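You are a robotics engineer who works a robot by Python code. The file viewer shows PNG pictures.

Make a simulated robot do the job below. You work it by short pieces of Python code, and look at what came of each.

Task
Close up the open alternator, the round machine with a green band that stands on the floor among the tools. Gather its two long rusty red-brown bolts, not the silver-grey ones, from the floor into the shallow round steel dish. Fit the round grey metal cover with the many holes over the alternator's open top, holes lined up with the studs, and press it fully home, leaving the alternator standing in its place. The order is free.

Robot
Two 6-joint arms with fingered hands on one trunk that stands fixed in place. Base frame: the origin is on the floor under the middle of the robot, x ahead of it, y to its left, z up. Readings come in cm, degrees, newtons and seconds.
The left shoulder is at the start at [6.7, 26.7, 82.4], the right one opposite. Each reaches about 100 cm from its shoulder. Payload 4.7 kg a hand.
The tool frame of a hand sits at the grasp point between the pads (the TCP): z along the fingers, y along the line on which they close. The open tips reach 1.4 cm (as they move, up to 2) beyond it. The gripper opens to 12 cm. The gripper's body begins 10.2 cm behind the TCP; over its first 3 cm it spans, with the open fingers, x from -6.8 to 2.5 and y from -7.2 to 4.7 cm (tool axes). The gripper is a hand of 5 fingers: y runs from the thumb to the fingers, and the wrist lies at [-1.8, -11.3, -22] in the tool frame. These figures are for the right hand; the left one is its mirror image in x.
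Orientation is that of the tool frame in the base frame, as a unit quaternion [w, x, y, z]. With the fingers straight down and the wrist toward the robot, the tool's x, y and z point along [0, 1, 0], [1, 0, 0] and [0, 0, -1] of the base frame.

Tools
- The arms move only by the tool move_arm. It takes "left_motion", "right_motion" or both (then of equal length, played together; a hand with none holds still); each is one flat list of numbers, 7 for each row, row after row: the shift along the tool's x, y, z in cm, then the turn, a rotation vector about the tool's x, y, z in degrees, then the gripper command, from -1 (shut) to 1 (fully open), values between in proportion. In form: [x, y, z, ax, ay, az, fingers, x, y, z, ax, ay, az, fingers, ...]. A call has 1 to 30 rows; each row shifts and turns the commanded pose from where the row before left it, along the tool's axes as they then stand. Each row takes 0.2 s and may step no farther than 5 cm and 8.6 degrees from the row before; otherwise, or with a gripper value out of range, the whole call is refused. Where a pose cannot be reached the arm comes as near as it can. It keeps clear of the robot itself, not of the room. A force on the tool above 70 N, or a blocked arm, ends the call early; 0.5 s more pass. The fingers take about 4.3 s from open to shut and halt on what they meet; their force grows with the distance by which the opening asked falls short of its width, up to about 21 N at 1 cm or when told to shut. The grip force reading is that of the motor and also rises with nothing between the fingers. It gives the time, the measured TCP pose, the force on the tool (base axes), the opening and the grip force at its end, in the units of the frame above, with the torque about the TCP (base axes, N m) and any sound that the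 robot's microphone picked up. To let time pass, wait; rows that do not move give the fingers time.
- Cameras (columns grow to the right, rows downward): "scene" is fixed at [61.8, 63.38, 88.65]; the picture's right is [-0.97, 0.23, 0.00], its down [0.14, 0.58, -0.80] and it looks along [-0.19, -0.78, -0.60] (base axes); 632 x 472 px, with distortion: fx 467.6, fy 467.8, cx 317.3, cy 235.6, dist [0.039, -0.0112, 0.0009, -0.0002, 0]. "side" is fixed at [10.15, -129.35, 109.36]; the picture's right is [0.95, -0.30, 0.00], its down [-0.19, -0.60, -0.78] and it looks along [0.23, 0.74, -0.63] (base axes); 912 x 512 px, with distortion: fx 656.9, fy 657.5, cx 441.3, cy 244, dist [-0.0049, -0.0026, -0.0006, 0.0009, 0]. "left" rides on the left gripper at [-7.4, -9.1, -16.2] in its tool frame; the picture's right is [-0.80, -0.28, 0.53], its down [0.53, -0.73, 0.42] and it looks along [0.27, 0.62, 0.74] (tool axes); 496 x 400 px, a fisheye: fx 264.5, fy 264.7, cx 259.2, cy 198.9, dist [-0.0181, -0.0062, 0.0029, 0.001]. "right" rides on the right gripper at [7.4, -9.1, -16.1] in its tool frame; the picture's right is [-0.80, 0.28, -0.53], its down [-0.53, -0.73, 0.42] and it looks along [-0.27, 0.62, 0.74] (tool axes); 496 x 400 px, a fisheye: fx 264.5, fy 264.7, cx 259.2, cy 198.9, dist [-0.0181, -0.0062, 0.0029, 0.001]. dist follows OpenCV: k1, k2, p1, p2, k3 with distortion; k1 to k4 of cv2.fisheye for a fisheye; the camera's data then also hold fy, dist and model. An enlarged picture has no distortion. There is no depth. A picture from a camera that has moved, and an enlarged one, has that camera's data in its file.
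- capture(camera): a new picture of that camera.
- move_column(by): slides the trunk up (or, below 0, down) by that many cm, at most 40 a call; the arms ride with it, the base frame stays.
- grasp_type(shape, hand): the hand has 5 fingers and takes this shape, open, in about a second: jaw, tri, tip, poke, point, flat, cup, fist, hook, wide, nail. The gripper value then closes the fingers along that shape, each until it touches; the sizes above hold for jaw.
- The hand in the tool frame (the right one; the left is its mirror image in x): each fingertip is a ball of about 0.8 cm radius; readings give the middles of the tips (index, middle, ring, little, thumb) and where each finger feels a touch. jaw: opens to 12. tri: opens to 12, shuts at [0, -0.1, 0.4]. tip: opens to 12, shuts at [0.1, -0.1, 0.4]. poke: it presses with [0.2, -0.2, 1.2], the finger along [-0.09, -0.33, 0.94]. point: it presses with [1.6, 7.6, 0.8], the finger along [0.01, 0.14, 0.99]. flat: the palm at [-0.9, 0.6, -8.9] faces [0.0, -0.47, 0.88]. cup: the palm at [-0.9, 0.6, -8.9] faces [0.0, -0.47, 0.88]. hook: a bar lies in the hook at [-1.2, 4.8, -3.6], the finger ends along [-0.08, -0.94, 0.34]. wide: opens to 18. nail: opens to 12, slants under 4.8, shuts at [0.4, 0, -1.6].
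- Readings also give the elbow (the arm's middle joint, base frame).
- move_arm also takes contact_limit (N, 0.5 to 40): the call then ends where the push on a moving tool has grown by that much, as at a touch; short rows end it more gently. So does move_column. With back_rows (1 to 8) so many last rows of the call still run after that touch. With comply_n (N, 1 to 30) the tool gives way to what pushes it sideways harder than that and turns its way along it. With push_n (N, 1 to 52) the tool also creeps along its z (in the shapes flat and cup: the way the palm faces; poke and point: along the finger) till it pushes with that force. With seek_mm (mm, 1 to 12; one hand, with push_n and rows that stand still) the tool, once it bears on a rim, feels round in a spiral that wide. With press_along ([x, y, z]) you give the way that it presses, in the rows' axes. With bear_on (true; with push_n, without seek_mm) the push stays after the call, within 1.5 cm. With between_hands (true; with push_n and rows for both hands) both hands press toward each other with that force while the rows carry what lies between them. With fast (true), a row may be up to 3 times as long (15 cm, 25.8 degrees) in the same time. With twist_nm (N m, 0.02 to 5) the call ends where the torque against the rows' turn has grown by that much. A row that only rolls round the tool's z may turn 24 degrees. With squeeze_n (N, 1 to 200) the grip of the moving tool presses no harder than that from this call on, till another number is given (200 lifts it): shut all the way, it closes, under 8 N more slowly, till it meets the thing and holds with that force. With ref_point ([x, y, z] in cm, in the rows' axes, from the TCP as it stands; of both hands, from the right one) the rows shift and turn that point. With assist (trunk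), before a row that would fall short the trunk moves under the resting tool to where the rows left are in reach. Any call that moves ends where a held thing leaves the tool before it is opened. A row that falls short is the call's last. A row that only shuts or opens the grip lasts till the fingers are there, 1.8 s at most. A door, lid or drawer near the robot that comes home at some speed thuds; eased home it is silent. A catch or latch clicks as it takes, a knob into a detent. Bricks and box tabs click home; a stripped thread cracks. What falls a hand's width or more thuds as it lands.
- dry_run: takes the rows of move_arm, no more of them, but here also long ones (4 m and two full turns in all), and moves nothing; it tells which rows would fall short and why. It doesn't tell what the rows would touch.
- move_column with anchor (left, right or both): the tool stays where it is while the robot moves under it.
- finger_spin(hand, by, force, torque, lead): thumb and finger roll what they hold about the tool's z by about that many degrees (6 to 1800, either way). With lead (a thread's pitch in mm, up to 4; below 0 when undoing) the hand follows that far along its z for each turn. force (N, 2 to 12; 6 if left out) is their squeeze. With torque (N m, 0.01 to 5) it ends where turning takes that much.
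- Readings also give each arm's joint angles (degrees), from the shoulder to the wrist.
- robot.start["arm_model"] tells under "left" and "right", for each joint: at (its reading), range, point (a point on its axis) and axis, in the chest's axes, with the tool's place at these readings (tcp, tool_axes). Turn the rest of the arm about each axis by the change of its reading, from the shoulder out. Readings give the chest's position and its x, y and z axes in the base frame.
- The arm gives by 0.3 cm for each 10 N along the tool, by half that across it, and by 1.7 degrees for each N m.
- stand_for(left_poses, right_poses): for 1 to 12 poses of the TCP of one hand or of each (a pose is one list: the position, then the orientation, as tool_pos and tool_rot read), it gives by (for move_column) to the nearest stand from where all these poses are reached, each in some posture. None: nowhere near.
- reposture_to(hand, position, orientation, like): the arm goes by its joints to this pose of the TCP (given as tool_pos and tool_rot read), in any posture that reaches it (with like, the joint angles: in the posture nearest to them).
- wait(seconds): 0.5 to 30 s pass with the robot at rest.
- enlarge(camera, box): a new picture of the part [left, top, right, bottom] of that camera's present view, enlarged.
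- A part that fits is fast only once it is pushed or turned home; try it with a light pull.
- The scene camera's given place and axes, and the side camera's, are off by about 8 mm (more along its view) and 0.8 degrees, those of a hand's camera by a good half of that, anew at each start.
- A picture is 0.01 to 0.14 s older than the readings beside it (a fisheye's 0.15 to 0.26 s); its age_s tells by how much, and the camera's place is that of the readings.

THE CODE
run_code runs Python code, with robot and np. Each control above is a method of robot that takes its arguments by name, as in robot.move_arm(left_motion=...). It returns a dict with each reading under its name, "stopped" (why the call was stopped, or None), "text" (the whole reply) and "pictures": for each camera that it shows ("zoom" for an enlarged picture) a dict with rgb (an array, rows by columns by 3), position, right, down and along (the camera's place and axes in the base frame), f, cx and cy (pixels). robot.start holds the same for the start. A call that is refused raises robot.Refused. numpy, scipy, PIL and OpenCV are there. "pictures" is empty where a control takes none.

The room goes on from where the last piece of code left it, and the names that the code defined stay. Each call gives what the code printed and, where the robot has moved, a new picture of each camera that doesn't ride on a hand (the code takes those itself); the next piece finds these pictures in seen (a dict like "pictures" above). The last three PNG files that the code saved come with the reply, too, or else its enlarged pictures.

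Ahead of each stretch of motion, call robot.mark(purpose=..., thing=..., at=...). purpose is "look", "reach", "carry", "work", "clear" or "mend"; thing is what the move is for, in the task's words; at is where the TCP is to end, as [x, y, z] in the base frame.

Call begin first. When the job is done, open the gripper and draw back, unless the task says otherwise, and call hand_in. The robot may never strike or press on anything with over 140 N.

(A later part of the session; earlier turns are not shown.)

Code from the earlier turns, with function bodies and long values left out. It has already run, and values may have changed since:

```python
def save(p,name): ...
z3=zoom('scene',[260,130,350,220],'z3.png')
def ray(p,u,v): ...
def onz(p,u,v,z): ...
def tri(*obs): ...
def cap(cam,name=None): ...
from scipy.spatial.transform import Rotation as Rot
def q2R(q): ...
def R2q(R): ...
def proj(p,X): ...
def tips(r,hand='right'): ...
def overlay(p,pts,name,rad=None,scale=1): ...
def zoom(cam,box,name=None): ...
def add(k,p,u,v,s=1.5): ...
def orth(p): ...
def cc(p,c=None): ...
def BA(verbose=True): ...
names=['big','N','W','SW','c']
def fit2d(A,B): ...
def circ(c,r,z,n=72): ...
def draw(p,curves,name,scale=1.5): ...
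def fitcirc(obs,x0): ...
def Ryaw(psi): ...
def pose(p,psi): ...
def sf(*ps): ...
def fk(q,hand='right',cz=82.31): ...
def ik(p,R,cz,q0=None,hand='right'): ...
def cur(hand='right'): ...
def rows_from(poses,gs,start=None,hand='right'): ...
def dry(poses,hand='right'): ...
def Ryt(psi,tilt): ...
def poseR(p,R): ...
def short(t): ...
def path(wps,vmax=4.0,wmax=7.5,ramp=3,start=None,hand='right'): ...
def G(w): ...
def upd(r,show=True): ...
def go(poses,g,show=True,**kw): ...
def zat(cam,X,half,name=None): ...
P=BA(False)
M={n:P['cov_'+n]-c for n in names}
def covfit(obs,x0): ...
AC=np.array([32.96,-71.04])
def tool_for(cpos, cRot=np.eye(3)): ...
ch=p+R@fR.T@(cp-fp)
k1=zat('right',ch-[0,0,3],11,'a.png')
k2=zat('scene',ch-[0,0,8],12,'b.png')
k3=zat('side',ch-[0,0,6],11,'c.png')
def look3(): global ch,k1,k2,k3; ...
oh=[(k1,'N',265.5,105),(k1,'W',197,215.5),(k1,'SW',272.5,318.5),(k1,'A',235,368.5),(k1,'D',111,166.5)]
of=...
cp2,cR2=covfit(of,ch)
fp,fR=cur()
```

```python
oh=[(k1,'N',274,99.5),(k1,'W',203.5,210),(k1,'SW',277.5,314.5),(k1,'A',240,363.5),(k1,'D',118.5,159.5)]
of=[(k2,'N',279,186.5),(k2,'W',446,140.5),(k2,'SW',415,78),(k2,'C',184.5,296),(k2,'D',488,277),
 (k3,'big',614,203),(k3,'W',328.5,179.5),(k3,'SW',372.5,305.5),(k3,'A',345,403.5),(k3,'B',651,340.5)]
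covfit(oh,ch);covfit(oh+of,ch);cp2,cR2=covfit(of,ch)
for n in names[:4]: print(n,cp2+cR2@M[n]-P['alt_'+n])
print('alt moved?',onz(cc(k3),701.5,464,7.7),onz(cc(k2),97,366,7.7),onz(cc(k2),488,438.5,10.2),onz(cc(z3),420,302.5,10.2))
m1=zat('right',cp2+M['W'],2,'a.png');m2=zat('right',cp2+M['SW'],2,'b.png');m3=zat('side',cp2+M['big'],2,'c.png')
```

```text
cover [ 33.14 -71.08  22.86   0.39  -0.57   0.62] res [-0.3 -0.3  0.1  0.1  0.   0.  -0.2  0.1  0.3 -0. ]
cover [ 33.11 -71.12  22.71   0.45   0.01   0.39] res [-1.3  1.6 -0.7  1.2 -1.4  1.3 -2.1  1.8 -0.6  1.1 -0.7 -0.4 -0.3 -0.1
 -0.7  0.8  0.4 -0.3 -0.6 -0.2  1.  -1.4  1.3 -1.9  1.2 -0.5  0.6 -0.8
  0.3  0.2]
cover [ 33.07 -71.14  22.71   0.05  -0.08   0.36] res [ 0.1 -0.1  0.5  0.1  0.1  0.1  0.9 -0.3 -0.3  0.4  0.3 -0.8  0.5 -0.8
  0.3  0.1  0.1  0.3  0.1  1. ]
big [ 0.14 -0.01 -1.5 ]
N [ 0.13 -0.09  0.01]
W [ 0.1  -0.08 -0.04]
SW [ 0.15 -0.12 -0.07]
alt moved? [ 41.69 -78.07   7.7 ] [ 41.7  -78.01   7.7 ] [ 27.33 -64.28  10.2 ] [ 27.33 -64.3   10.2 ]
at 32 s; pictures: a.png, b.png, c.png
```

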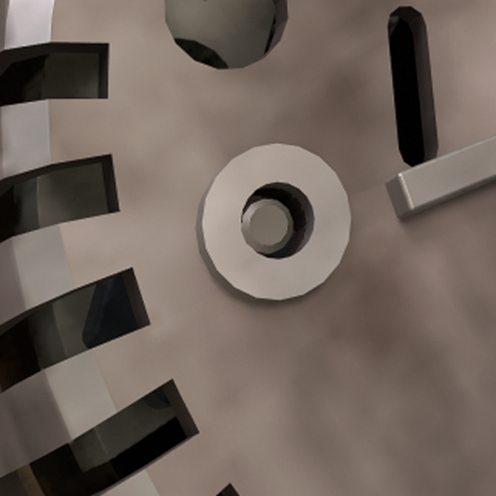

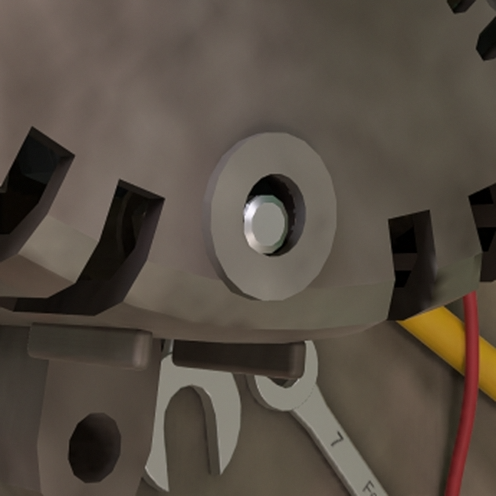

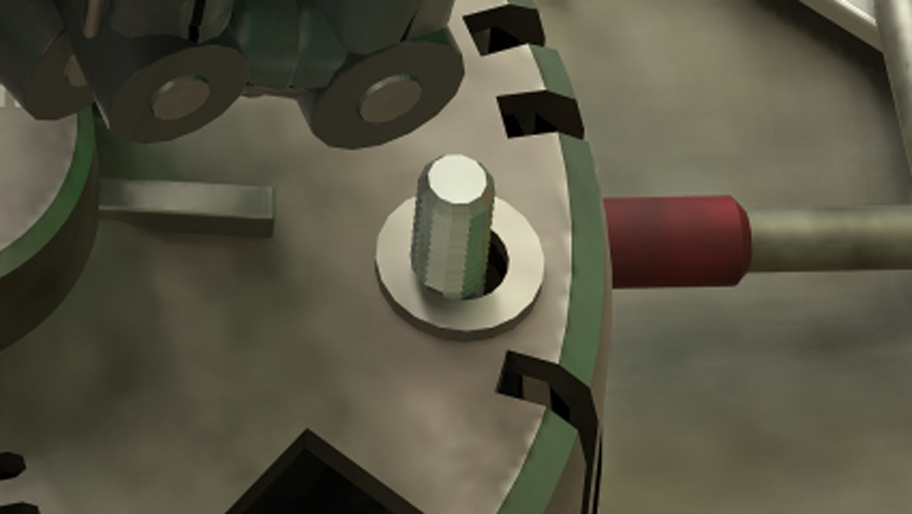

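```python
r=robot.capture(camera='right');print(r['text']);print(r.keys())
print(r['pictures']['right']['position'],k1['position'],cur()[0]+cur()[1]@[7.4,-9.1,-16.1])
m1=zat('scene',[AC[0],AC[1]+7.5,14],5,'a.png');m2=zat('side',cp2+[2.5,-4.5,-1.5],3,'b.png');m3=zat('side',[AC[0]-2.5,AC[1]-7,14],5,'c.png')
```

```text
taken
dict_keys(['stopped', 'text', 'taken', 'pictures'])
[ 21.21 -68.75  38.77] [ 21.21 -68.75  38.77] [ 21.13 -68.74  38.42]
at 32 s; pictures: a.png, b.png, c.png
```

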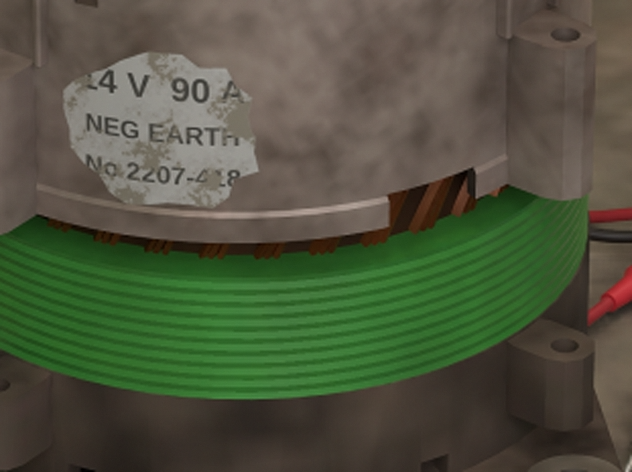

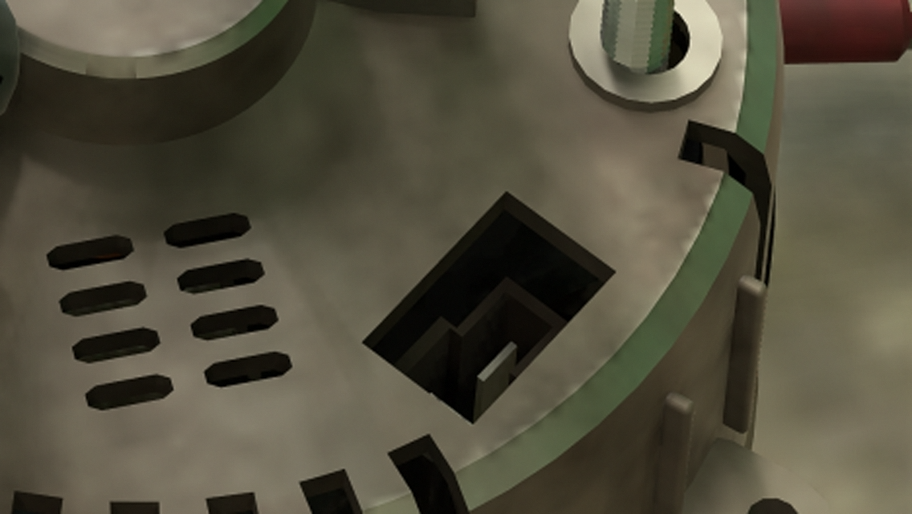

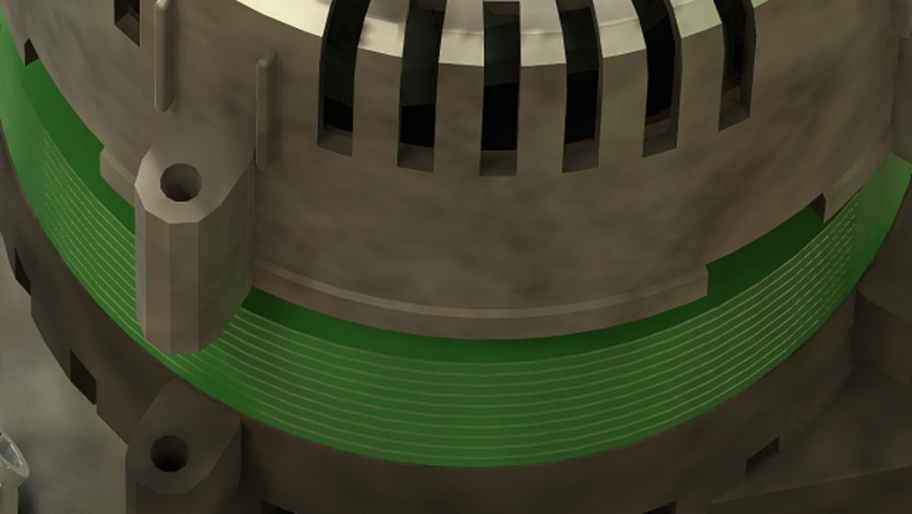

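```python
def rel(ds,g=-1,**kw):
    R=cur()[1];rows=[]
    for d in ds:
        d=list(d)+[0]*(6-len(d))
        rows+=list(R.T@d[:3])+list(R.T@d[3:])+[g]
        R=Rot.from_rotvec(np.radians(d[3:])).as_matrix()@R
    return upd(robot.move_arm(right_motion=[float(x) for x in rows],**kw))
r=rel([(-0.1,0.04,0),(-0.1,0.04,0)])
m1=zat('right',cp2+M['W'],2,'a.png');k2=zat('scene',ch-[0,0,6],10,'b.png');k3=zat('side',ch-[0,0,6],11,'c.png')
```

```text
t: 32.9
right_tool_pos: [33.0, -70.87, 22.59]
right_tool_rot: [0.006, 0.525, 0.851, 0.017]
right_contact_force: [-2.5, -1.8, 40.8]
right_ft_torque: [-0.18, 0.55, 0.01]
right_grip_width: 3.57
right_grip_force: 20.8
right_shape: tri
right_fingertips: [[1.01, 2.37, 0.37], [-1.05, 2.5, 0.31], [-3.0, -0.54, -7.83], [-4.45, -0.57, -8.41], [0.16, -2.73, 0.34]]
right_touch: [[0.86, 1.94, 0.57], [-1.07, 1.97, 0.55], -, -, [0.18, -2.55, 0.95]]
right_joint angles: [-18.2, 57.8, 0.0, 67.5, 111.9, -46.8, -80.8]
right_elbow: [-0.36, -62.73, 60.26]
right joints allow a turn about the tool's z of: [30.0, -110.0]
trunk travel left (down, up): [-30.0, 64.0]
chest position: [-0.1, 0.27, 82.37] | stopped: None
at 33 s; pictures: scene, side, a.png, b.png, c.png
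```

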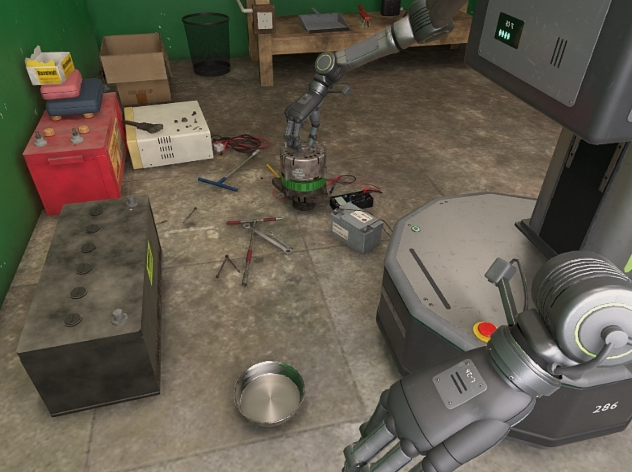

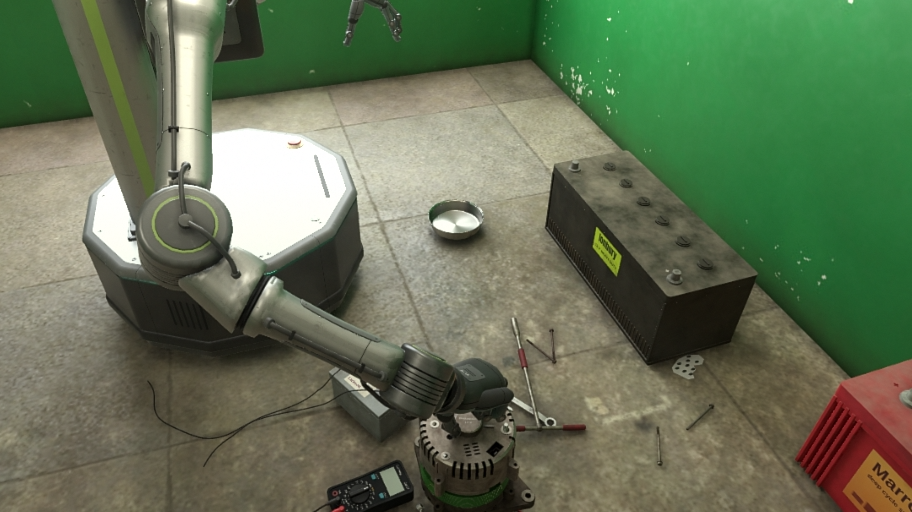

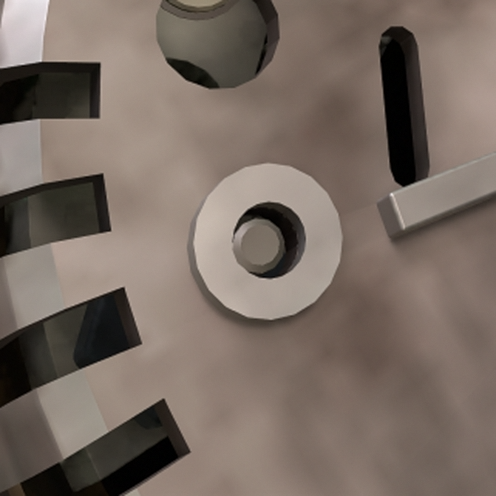

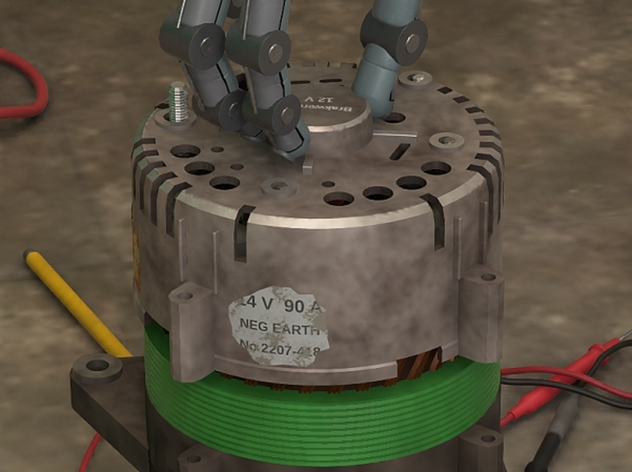

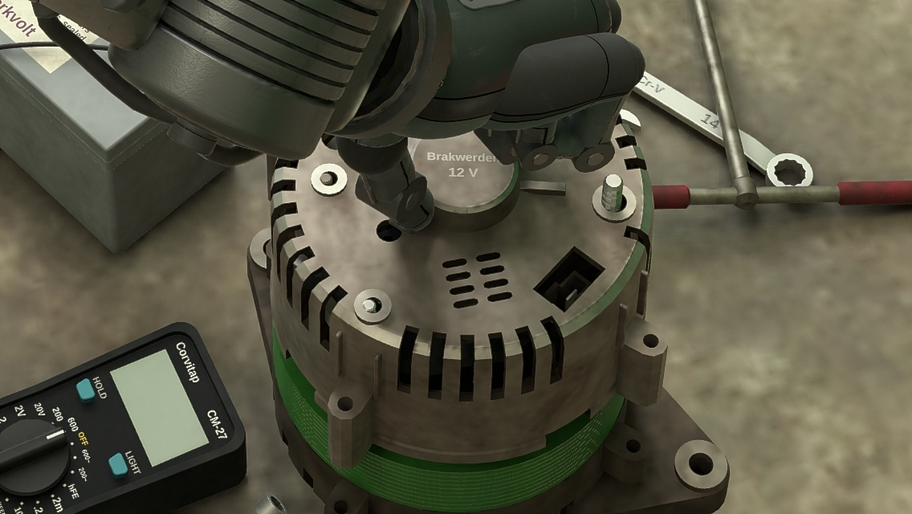

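```python
r=rel([(0,0,0.5),(0,0,0.6),(0,0,0.4)])
m1=zat('right',cp2+M['W'],2,'a.png');k2=zat('scene',ch-[0,0,6],10,'b.png');k3=zat('side',ch-[0,0,6],11,'c.png')
```

```text
t: 33.9
right_tool_pos: [32.76, -70.7, 22.79]
right_tool_rot: [0.009, 0.525, 0.851, 0.026]
right_contact_force: [0.2, -0.2, 9.2]
right_ft_torque: [-0.03, -0.02, -0.04]
right_grip_width: 3.53
right_grip_force: 20.5
right_shape: tri
right_fingertips: [[0.97, 2.43, 0.5], [-1.11, 2.64, 0.43], [-3.0, -0.54, -7.83], [-4.45, -0.57, -8.41], [0.04, -2.69, 0.27]]
right_touch: [[0.78, 1.96, 0.47], [-1.03, 2.01, 0.59], -, -, [-0.11, -2.12, 0.36]]
right_joint angles: [-19.1, 58.2, 0.0, 68.2, 114.1, -46.4, -82.0]
right_elbow: [-1.24, -62.97, 60.46]
right joints allow a turn about the tool's z of: [30.0, -110.0]
trunk travel left (down, up): [-30.0, 64.0]
chest position: [0.15, 0.01, 82.19] | stopped: None
at 34 s; pictures: scene, side, a.png, b.png, c.png
```

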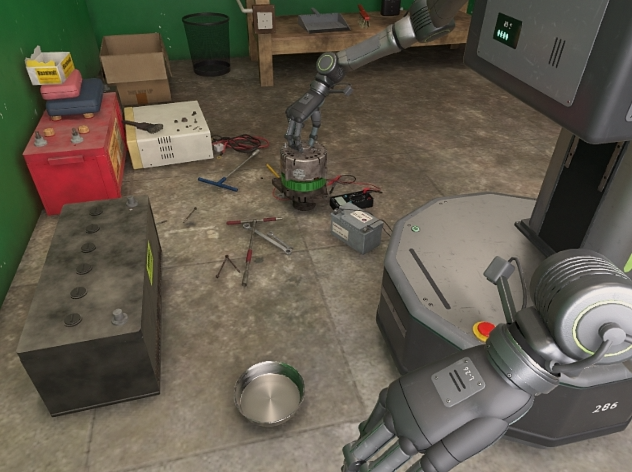

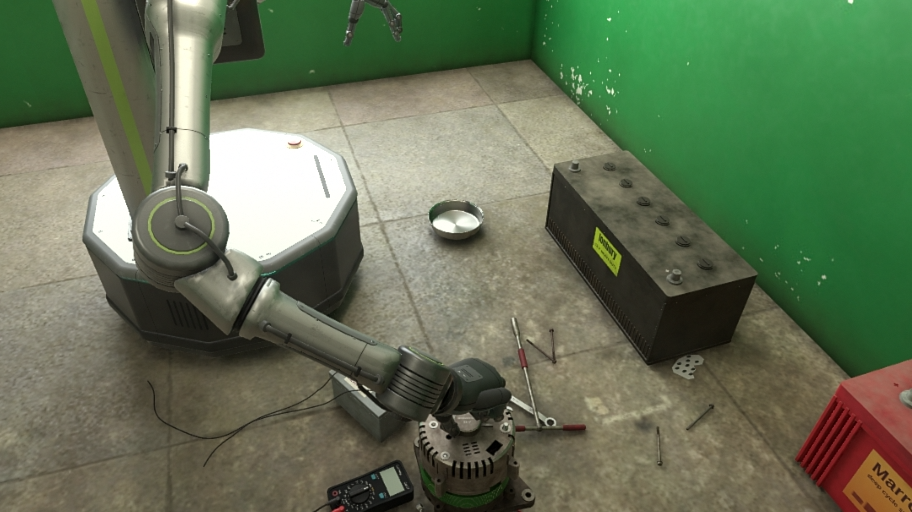

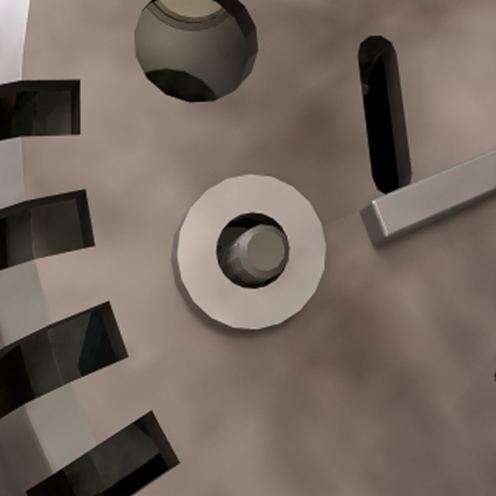

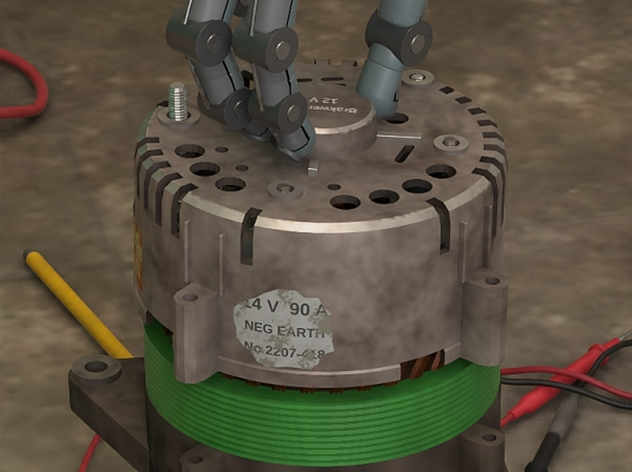

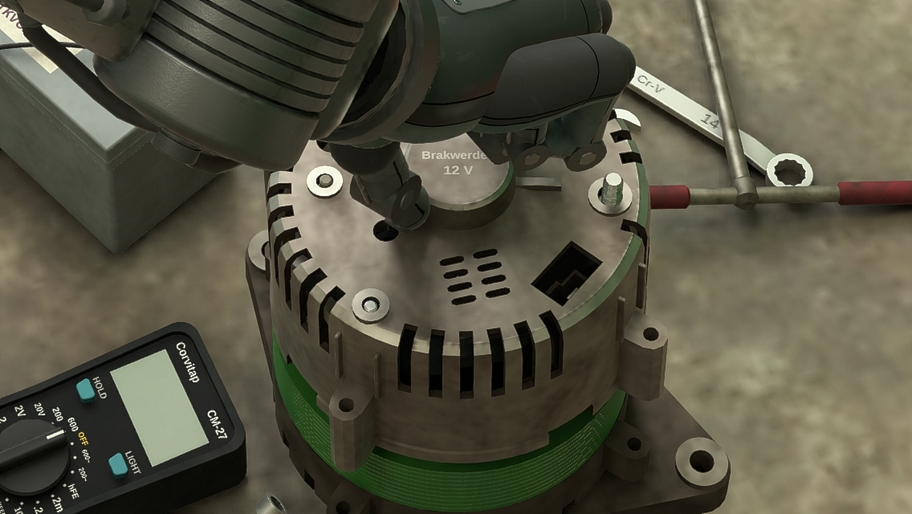

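```python
of=[(k2,'N',285,188.5),(k2,'W',451,142.5),(k2,'SW',417.5,77.5),(k2,'C',189.5,297.5),(k2,'D',492.5,280.5),
 (k3,'big',610,198.5),(k3,'W',324,181),(k3,'SW',370.5,305),(k3,'A',346,404.5),(k3,'B',651,333.5)]
cp2,cR2=covfit(of,ch)
for n in names[:4]: print(n,cp2+cR2@M[n]-P['alt_'+n])
print('bottom',cp2+cR2@[0,0,-8.76])
```

```text
cover [ 32.91 -71.    22.72  -1.16  -0.92   1.29] res [ 0.2 -0.  -0.2  0.2 -0.4  0.1  1.1 -0.4 -0.6  0.3  0.2 -2.   0.6 -0.3
  0.1  0.  -0.3  0.4 -0.4  1.7]
big [ 0.04  0.19 -1.35]
N [-0.08  0.06 -0.03]
W [-0.08 -0.05 -0.14]
SW [ 0.07 -0.09 -0.05]
bottom [ 33.05 -71.18  13.97]
at 34 s; pictures: none, as the robot has not moved
```

```python
r=rel([(-0.02,0.02,0,0,0,-0.15)]*4+[(0,0,0)]*12,push_n=52,press_along=[float(x) for x in cur()[1].T@[0,0,-1]])
m1=zat('right',cp2+M['W'],2,'a.png');k2=zat('scene',ch-[0,0,6],10,'b.png');k3=zat('side',ch-[0,0,6],11,'c.png')
```

```text
t: 37.2
right_tool_pos: [32.78, -70.72, 22.05]
right_tool_rot: [0.006, 0.527, 0.85, 0.018]
right_contact_force: [-5.0, -1.1, 46.8]
right_mean force: [-4.6, -0.9, 45.13]
right_ft_torque: [-0.22, 0.6, 0.03]
right_grip_width: 3.67
right_grip_force: 20.7
right_shape: tri
right_fingertips: [[1.01, 2.37, 0.34], [-1.05, 2.5, 0.29], [-3.0, -0.54, -7.83], [-4.45, -0.57, -8.41], [0.04, -2.69, 0.27]]
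right_touch: [[0.72, 1.96, 0.49], [-1.01, 1.97, 0.52], -, -, [0.25, -2.57, 0.92]]
right_joint angles: [-18.0, 57.2, 0.0, 66.8, 112.1, -46.8, -81.6]
right_elbow: [-0.83, -62.14, 59.96]
right joints allow a turn about the tool's z of: [30.0, -100.0]
trunk travel left (down, up): [-30.0, 64.0]
chest position: [-0.09, 0.37, 82.25] | stopped: None
at 37 s; pictures: scene, side, a.png, b.png, c.png
```

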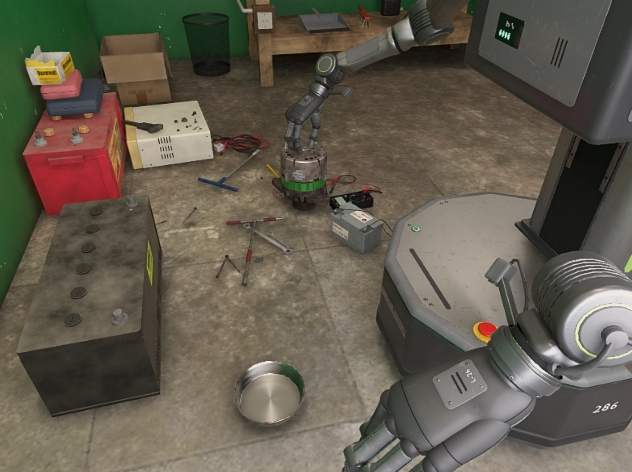

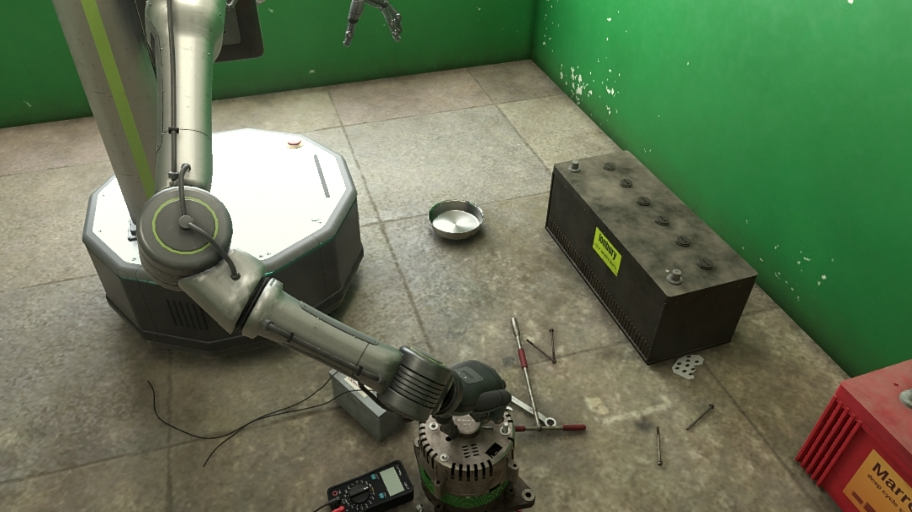

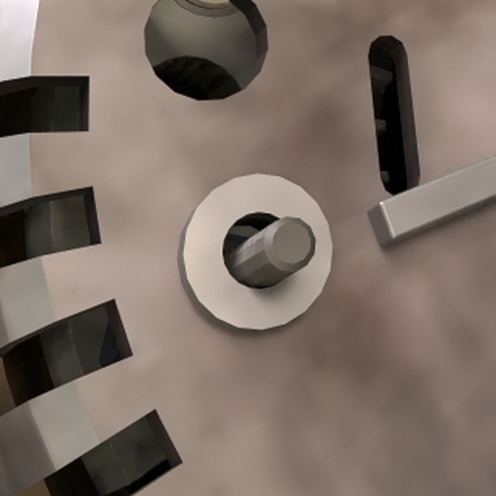

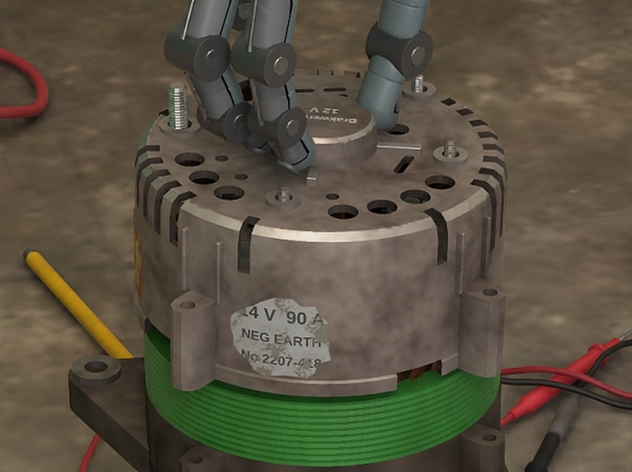

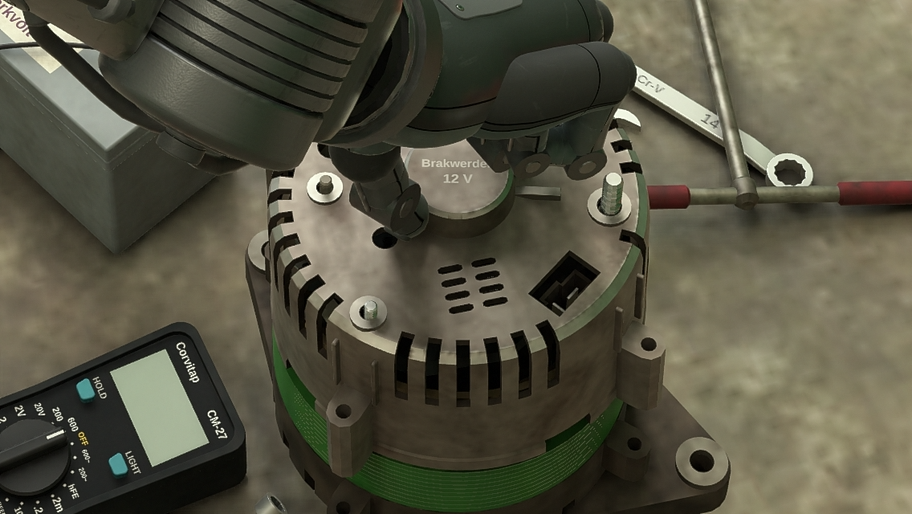

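```python
of=[(k2,'N',284,197.5),(k2,'W',450,153.5),(k2,'SW',419,89),(k2,'C',187.5,305),(k2,'D',490,292),
 (k3,'big',609,208),(k3,'W',324.5,188),(k3,'SW',368,313),(k3,'A',343.5,411),(k3,'B',648.5,344.5)]
cp2,cR2=covfit(of,ch)
for n in names[:4]: print(n,cp2+cR2@M[n]-P['alt_'+n])
print('bottom',cp2+cR2@[0,0,-8.76])
m1=zat('scene',[AC[0],AC[1]+7.5,14],5,'a.png');m2=zat('right',[AC[0]-7.5,AC[1],13.5],6,'b.png');m3=zat('side',[AC[0]-2.5,AC[1]-7,14],5,'c.png')
```

```text
cover [ 32.88 -71.06  22.25  -0.84  -1.19   0.43] res [-0.3  0.   0.5  0.3 -0.   0.1  0.6 -0.1 -0.4 -0.2  0.4 -1.3  0.2 -0.4
  0.3 -0.  -0.5  0.7  0.   1. ]
big [-0.02  0.06 -1.81]
N [-0.04 -0.03 -0.47]
W [-0.07 -0.03 -0.63]
SW [-0.01 -0.07 -0.57]
bottom [ 33.07 -71.19  13.49]
at 37 s; pictures: a.png, b.png, c.png
```

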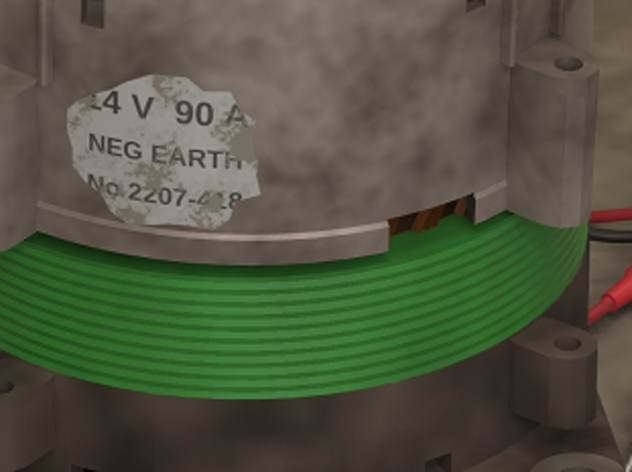

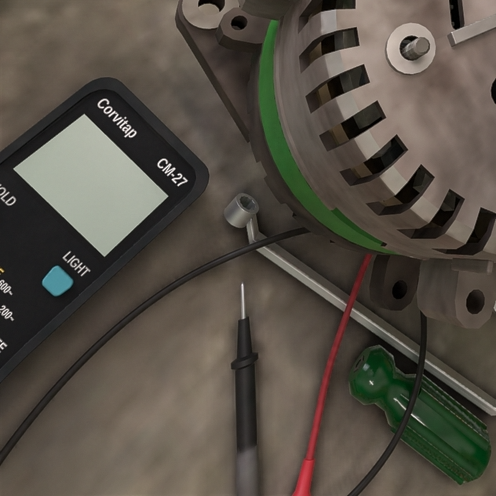

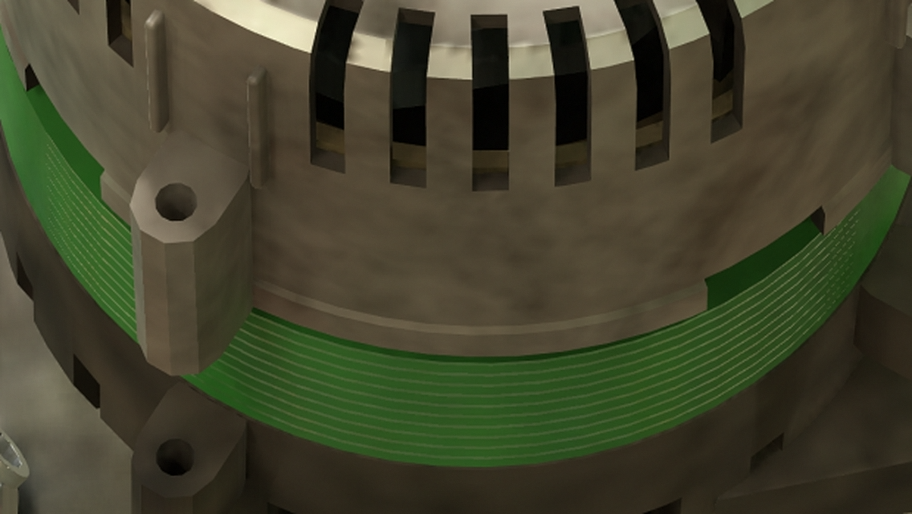

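```python
r=rel([(0,0,0,0.16,0.36,0)]*5+[(0,0,0)]*9,push_n=52,press_along=[float(x) for x in cur()[1].T@[0,0,-1]])
m1=zat('scene',[AC[0],AC[1]+7.5,14],5,'a.png');k2=zat('scene',ch-[0,0,6],10,'b.png');k3=zat('side',ch-[0,0,6],11,'c.png')
```

```text
t: 40.2
right_tool_pos: [32.99, -70.81, 22.07]
right_tool_rot: [-0.008, 0.528, 0.849, 0.016]
right_contact_force: [-5.0, 2.1, 46.4]
right_mean force: [-4.7, -0.33, 46.87]
right_ft_torque: [-0.24, 0.54, 0.05]
right_grip_width: 3.74
right_grip_force: 20.9
right_shape: tri
right_fingertips: [[1.08, 2.4, 0.38], [-1.09, 2.65, 0.25], [-3.0, -0.54, -7.83], [-4.45, -0.57, -8.41], [0.04, -2.69, 0.27]]
right_touch: [[0.7, 2.06, 0.64], [-1.03, 1.93, 0.35], -, -, [0.15, -2.5, 0.81]]
right_joint angles: [-17.0, 57.2, 0.0, 66.0, 110.4, -48.5, -79.6]
right_elbow: [-0.05, -62.62, 59.84]
right joints allow a turn about the tool's z of: [30.0, -100.0]
trunk travel left (down, up): [-30.0, 64.0]
chest position: [-0.09, 0.37, 82.24] | stopped: None
at 40 s; pictures: scene, side, a.png, b.png, c.png
```

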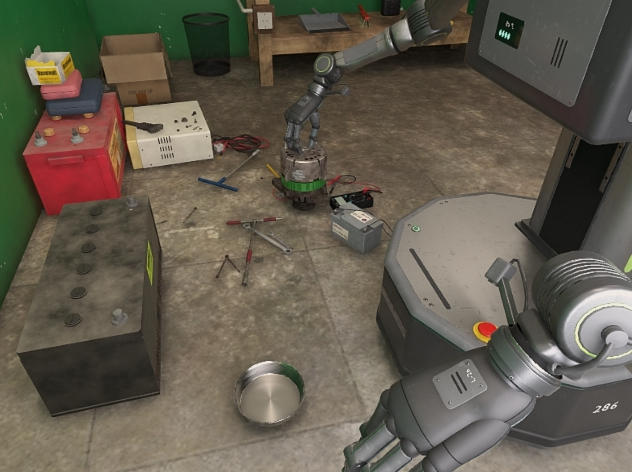

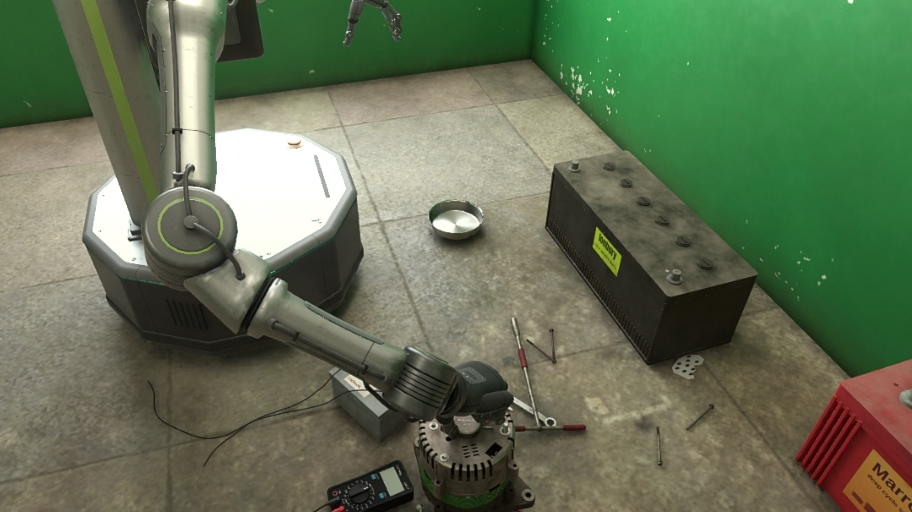

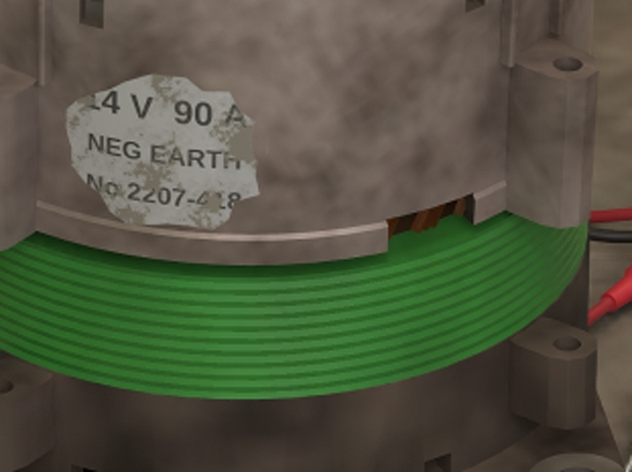

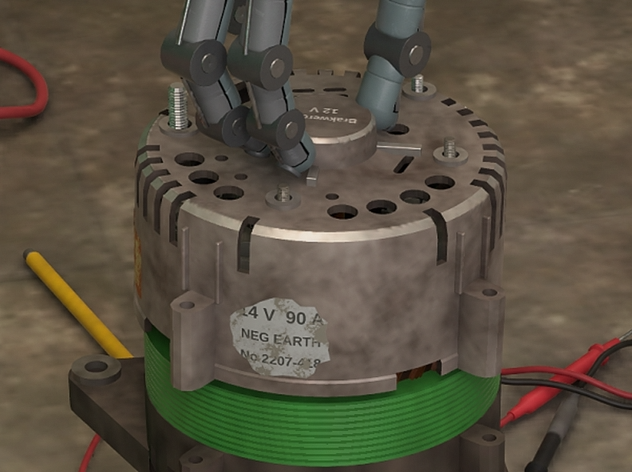

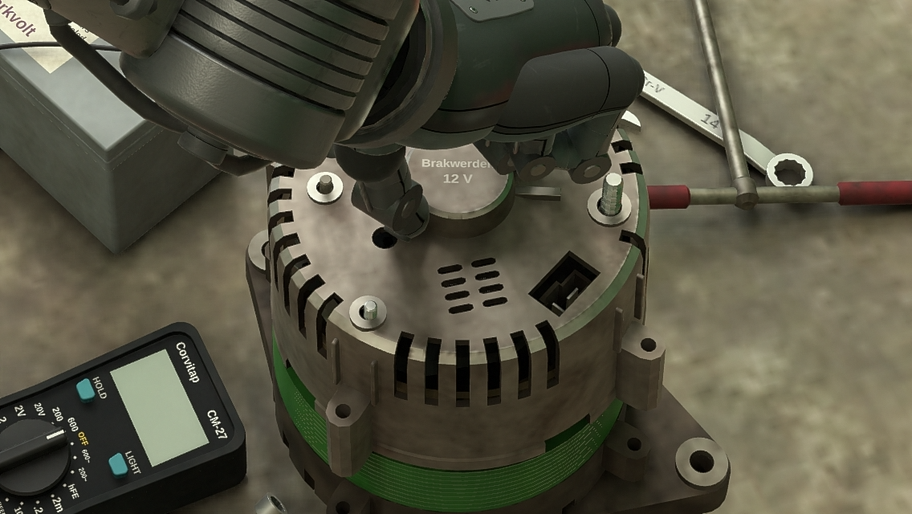

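```python
r=rel([(0.02,-0.02,0.5),(0.03,-0.03,0.7),(0.03,-0.03,0.6),(0.02,-0.02,0.3)])
print(tips(r))
m1=zat('scene',[AC[0],AC[1]+7.5,14],5,'a.png');k2=zat('scene',ch-[0,0,6],10,'b.png');k3=zat('side',ch-[0,0,6],11,'c.png')
```

```text
t: 41.4
right_tool_pos: [32.73, -70.74, 22.24]
right_tool_rot: [-0.006, 0.53, 0.848, 0.023]
right_contact_force: [-0.5, 0.1, 3.2]
right_ft_torque: [-0.04, -0.01, -0.07]
right_grip_width: 3.53
right_grip_force: 20.6
right_shape: tri
right_fingertips: [[0.92, 2.42, 0.49], [-1.03, 2.63, 0.41], [-3.0, -0.54, -7.83], [-4.45, -0.57, -8.41], [-0.04, -2.62, 0.35]]
right_touch: [[0.78, 1.89, 0.51], [-0.99, 2.1, 0.5], -, -, [-0.04, -2.02, 0.33]]
right_joint angles: [-18.1, 57.8, 0.0, 67.2, 112.0, -47.7, -79.7]
right_elbow: [-0.72, -62.9, 60.3]
right joints allow a turn about the tool's z of: [30.0, -110.0]
trunk travel left (down, up): [-30.0, 64.0]
chest position: [0.13, 0.0, 82.31] | stopped: None
[[ 34.51 -68.83  21.86]
 [ 35.55 -70.5   21.88]
 [ 33.45 -74.03  29.94]
 [ 34.05 -75.37  30.47]
 [ 30.4  -71.91  21.8 ]]
at 41 s; pictures: scene, side, a.png, b.png, c.png
```

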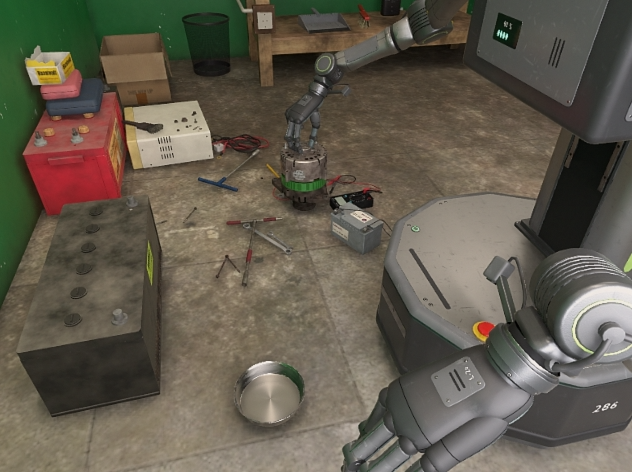

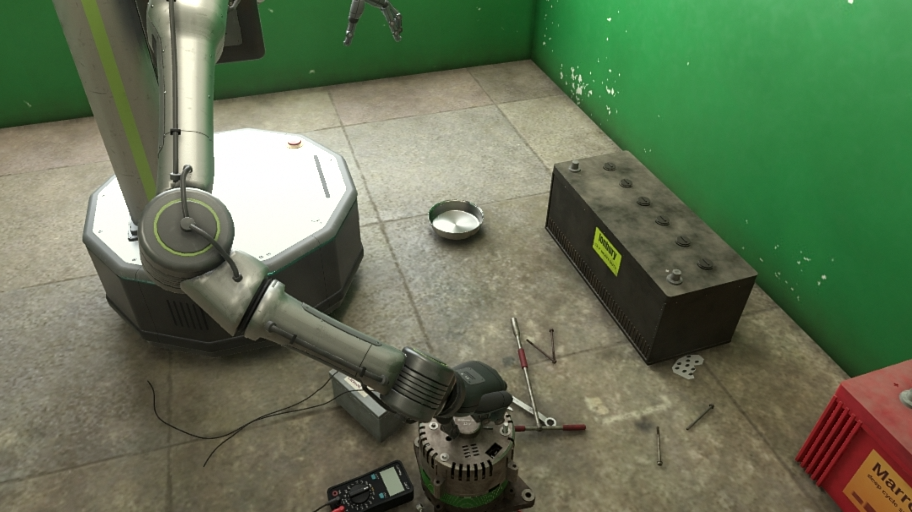

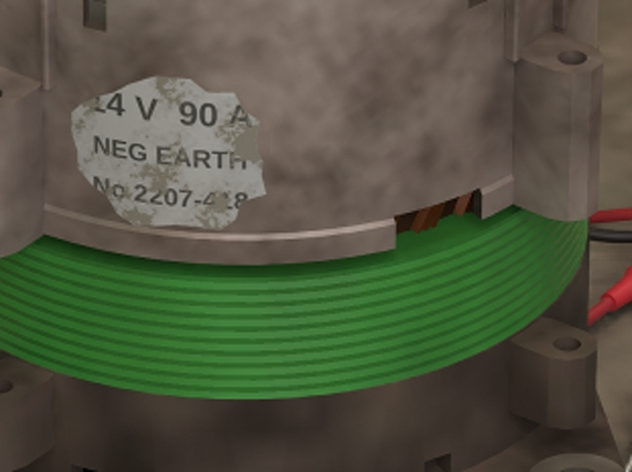

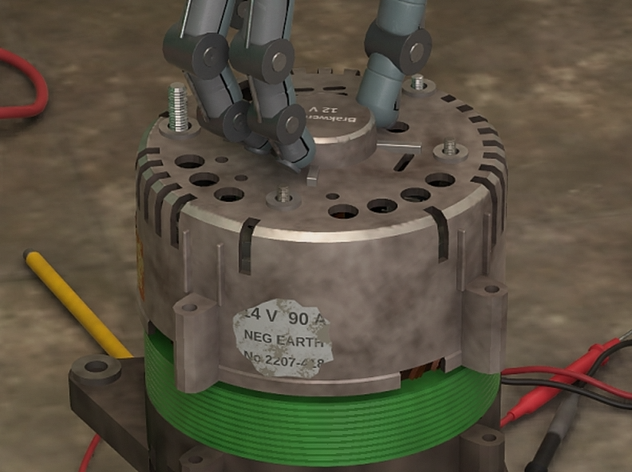

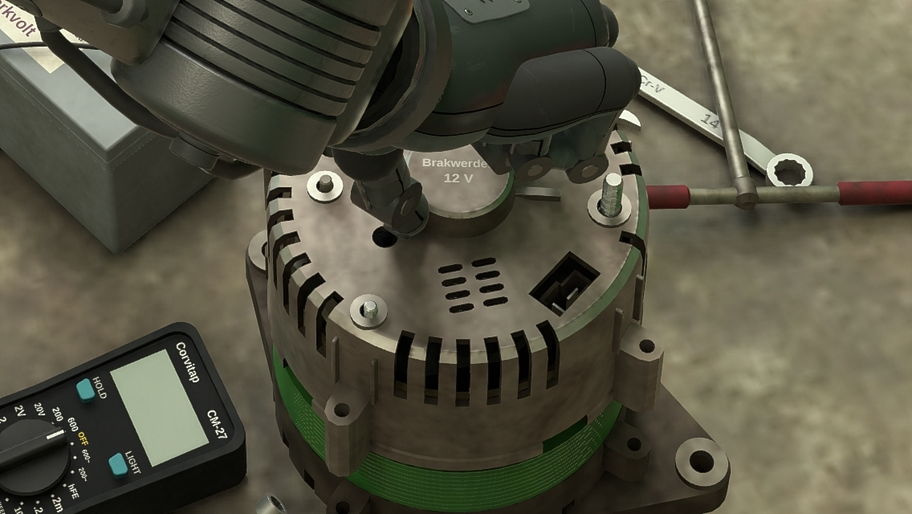

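```python
of=[(k2,'N',284.5,198.5),(k2,'W',450.5,151),(k2,'SW',418.5,86),(k2,'C',190.5,307.5),(k2,'D',492,289.5),
 (k3,'big',609.5,209),(k3,'W',325,186.5),(k3,'SW',368.5,311.5),(k3,'A',341.5,410),(k3,'B',647,346)]
cp2,cR2=covfit(of,ch)
for n in names[:4]: print(n,cp2+cR2@M[n]-P['alt_'+n])
print('bottom',cp2+cR2@[0,0,-8.76])
bc=cp2+cR2@[0,0,-8.76]
rim=[cp2+cR2@x for x in circ([0,0],7.62,-8.76,200)]
draw(m1,[circ(AC,7.6,12.9,200),circ(AC,7.6,10.2,200),rim],'a.png',2)
```

```text
cover [ 32.91 -71.06  22.26  -1.    -0.05   0.57] res [-0.5  0.1  0.2  0.2  0.2  0.2 -0.   0.1 -0.2 -0.6 -0.3 -1.3 -0.4 -0.2
  0.1 -0.1  0.2  0.5 -0.   1. ]
big [-0.02  0.06 -1.9 ]
N [-0.05 -0.03 -0.52]
W [-0.08 -0.04 -0.52]
SW [ 0.   -0.09 -0.44]
bottom [ 32.91 -71.21  13.5 ]
at 41 s; pictures: a.png
```

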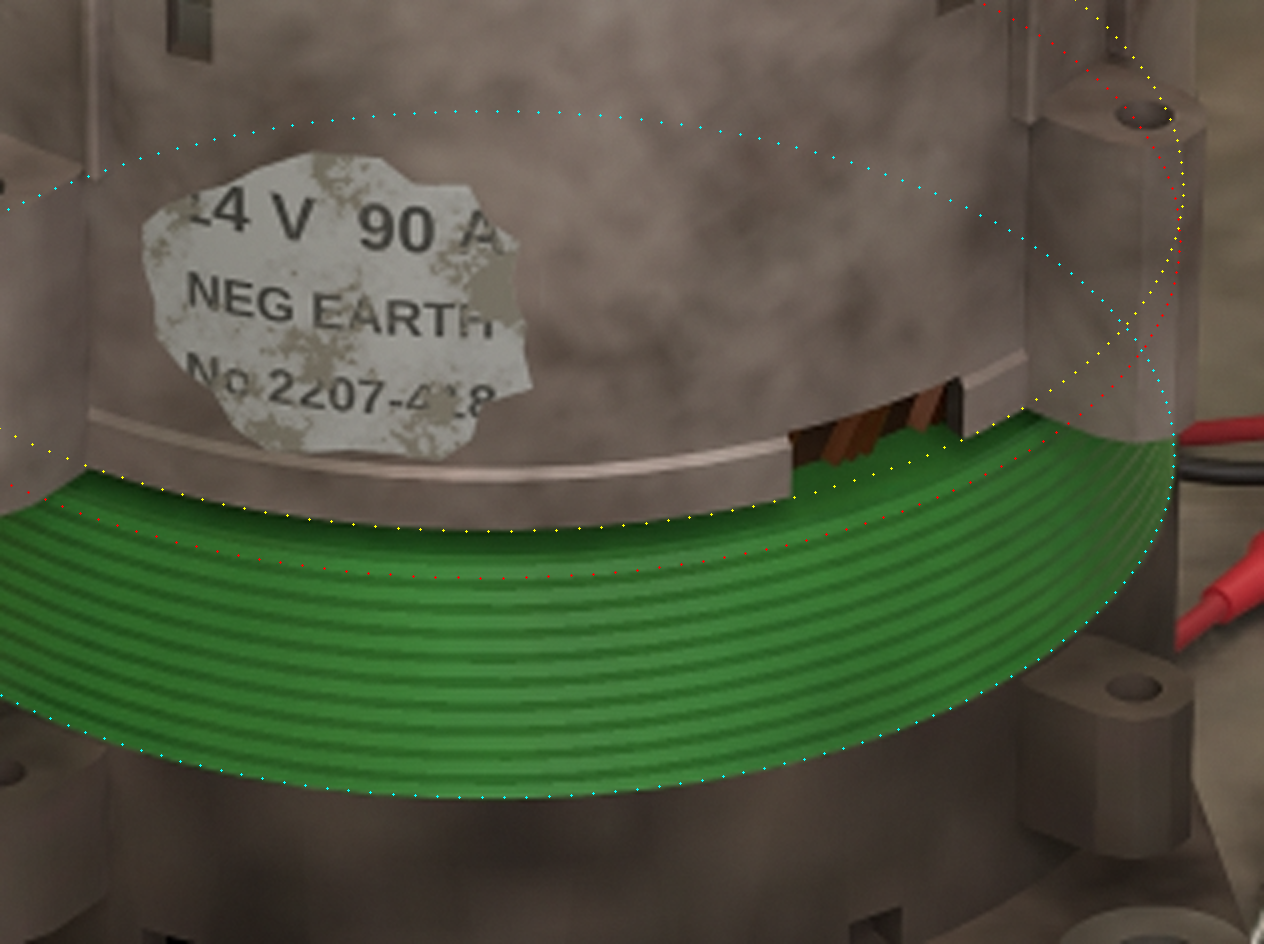

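```python
robot.mark(purpose='work',thing='round grey metal cover',at=[33.55,-70.95,23.2])
def relg(ds,gs,**kw):
    R=cur()[1];rows=[]
    for d,g in zip(ds,gs):
        d=list(d)+[0]*(6-len(d))
        rows+=list(R.T@d[:3])+list(R.T@d[3:])+[g]
        R=Rot.from_rotvec(np.radians(d[3:])).as_matrix()@R
    return upd(robot.move_arm(right_motion=[float(x) for x in rows],**kw))
r=relg([(0,0,0),(0,0,0.7),(0.1,0,1.0),(0.4,-0.1,0.5),(0.3,-0.1,0),(0,0,0)],[G(5.2)]*4+[-1,-1])
print(tips(r))
k2=zat('scene',ch-[0,0,3],10,'b.png');k3=zat('side',ch-[0,0,3],11,'c.png')
```

```text
t: 45.2
right_tool_pos: [33.56, -71.01, 24.16]
right_tool_rot: [-0.007, 0.53, 0.848, 0.023]
right_contact_force: [0.0, -0.4, -0.6]
right_ft_torque: [0.01, 0.03, -0.04]
right_grip_width: 3.44
right_grip_force: 0.0
right_shape: tri
right_fingertips: [[1.13, 2.28, 0.44], [-1.09, 2.17, 0.45], [-3.07, -0.88, -6.6], [-4.23, -0.96, -7.41], [0.01, -2.75, 0.33]]
right_joint angles: [-18.6, 59.8, 0.0, 69.3, 112.3, -47.4, -77.1]
right_elbow: [-0.81, -63.51, 61.49]
right joints allow a turn about the tool's z of: [30.0, -110.0]
trunk travel left (down, up): [-30.0, 64.0]
chest position: [0.14, -0.03, 82.34] | stopped: None
[[ 35.12 -68.98  23.83]
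 [ 35.99 -71.02  23.74]
 [ 34.03 -74.46  30.61]
 [ 34.46 -75.57  31.38]
 [ 31.09 -72.19  23.74]]
at 45 s; pictures: scene, side, b.png, c.png
```

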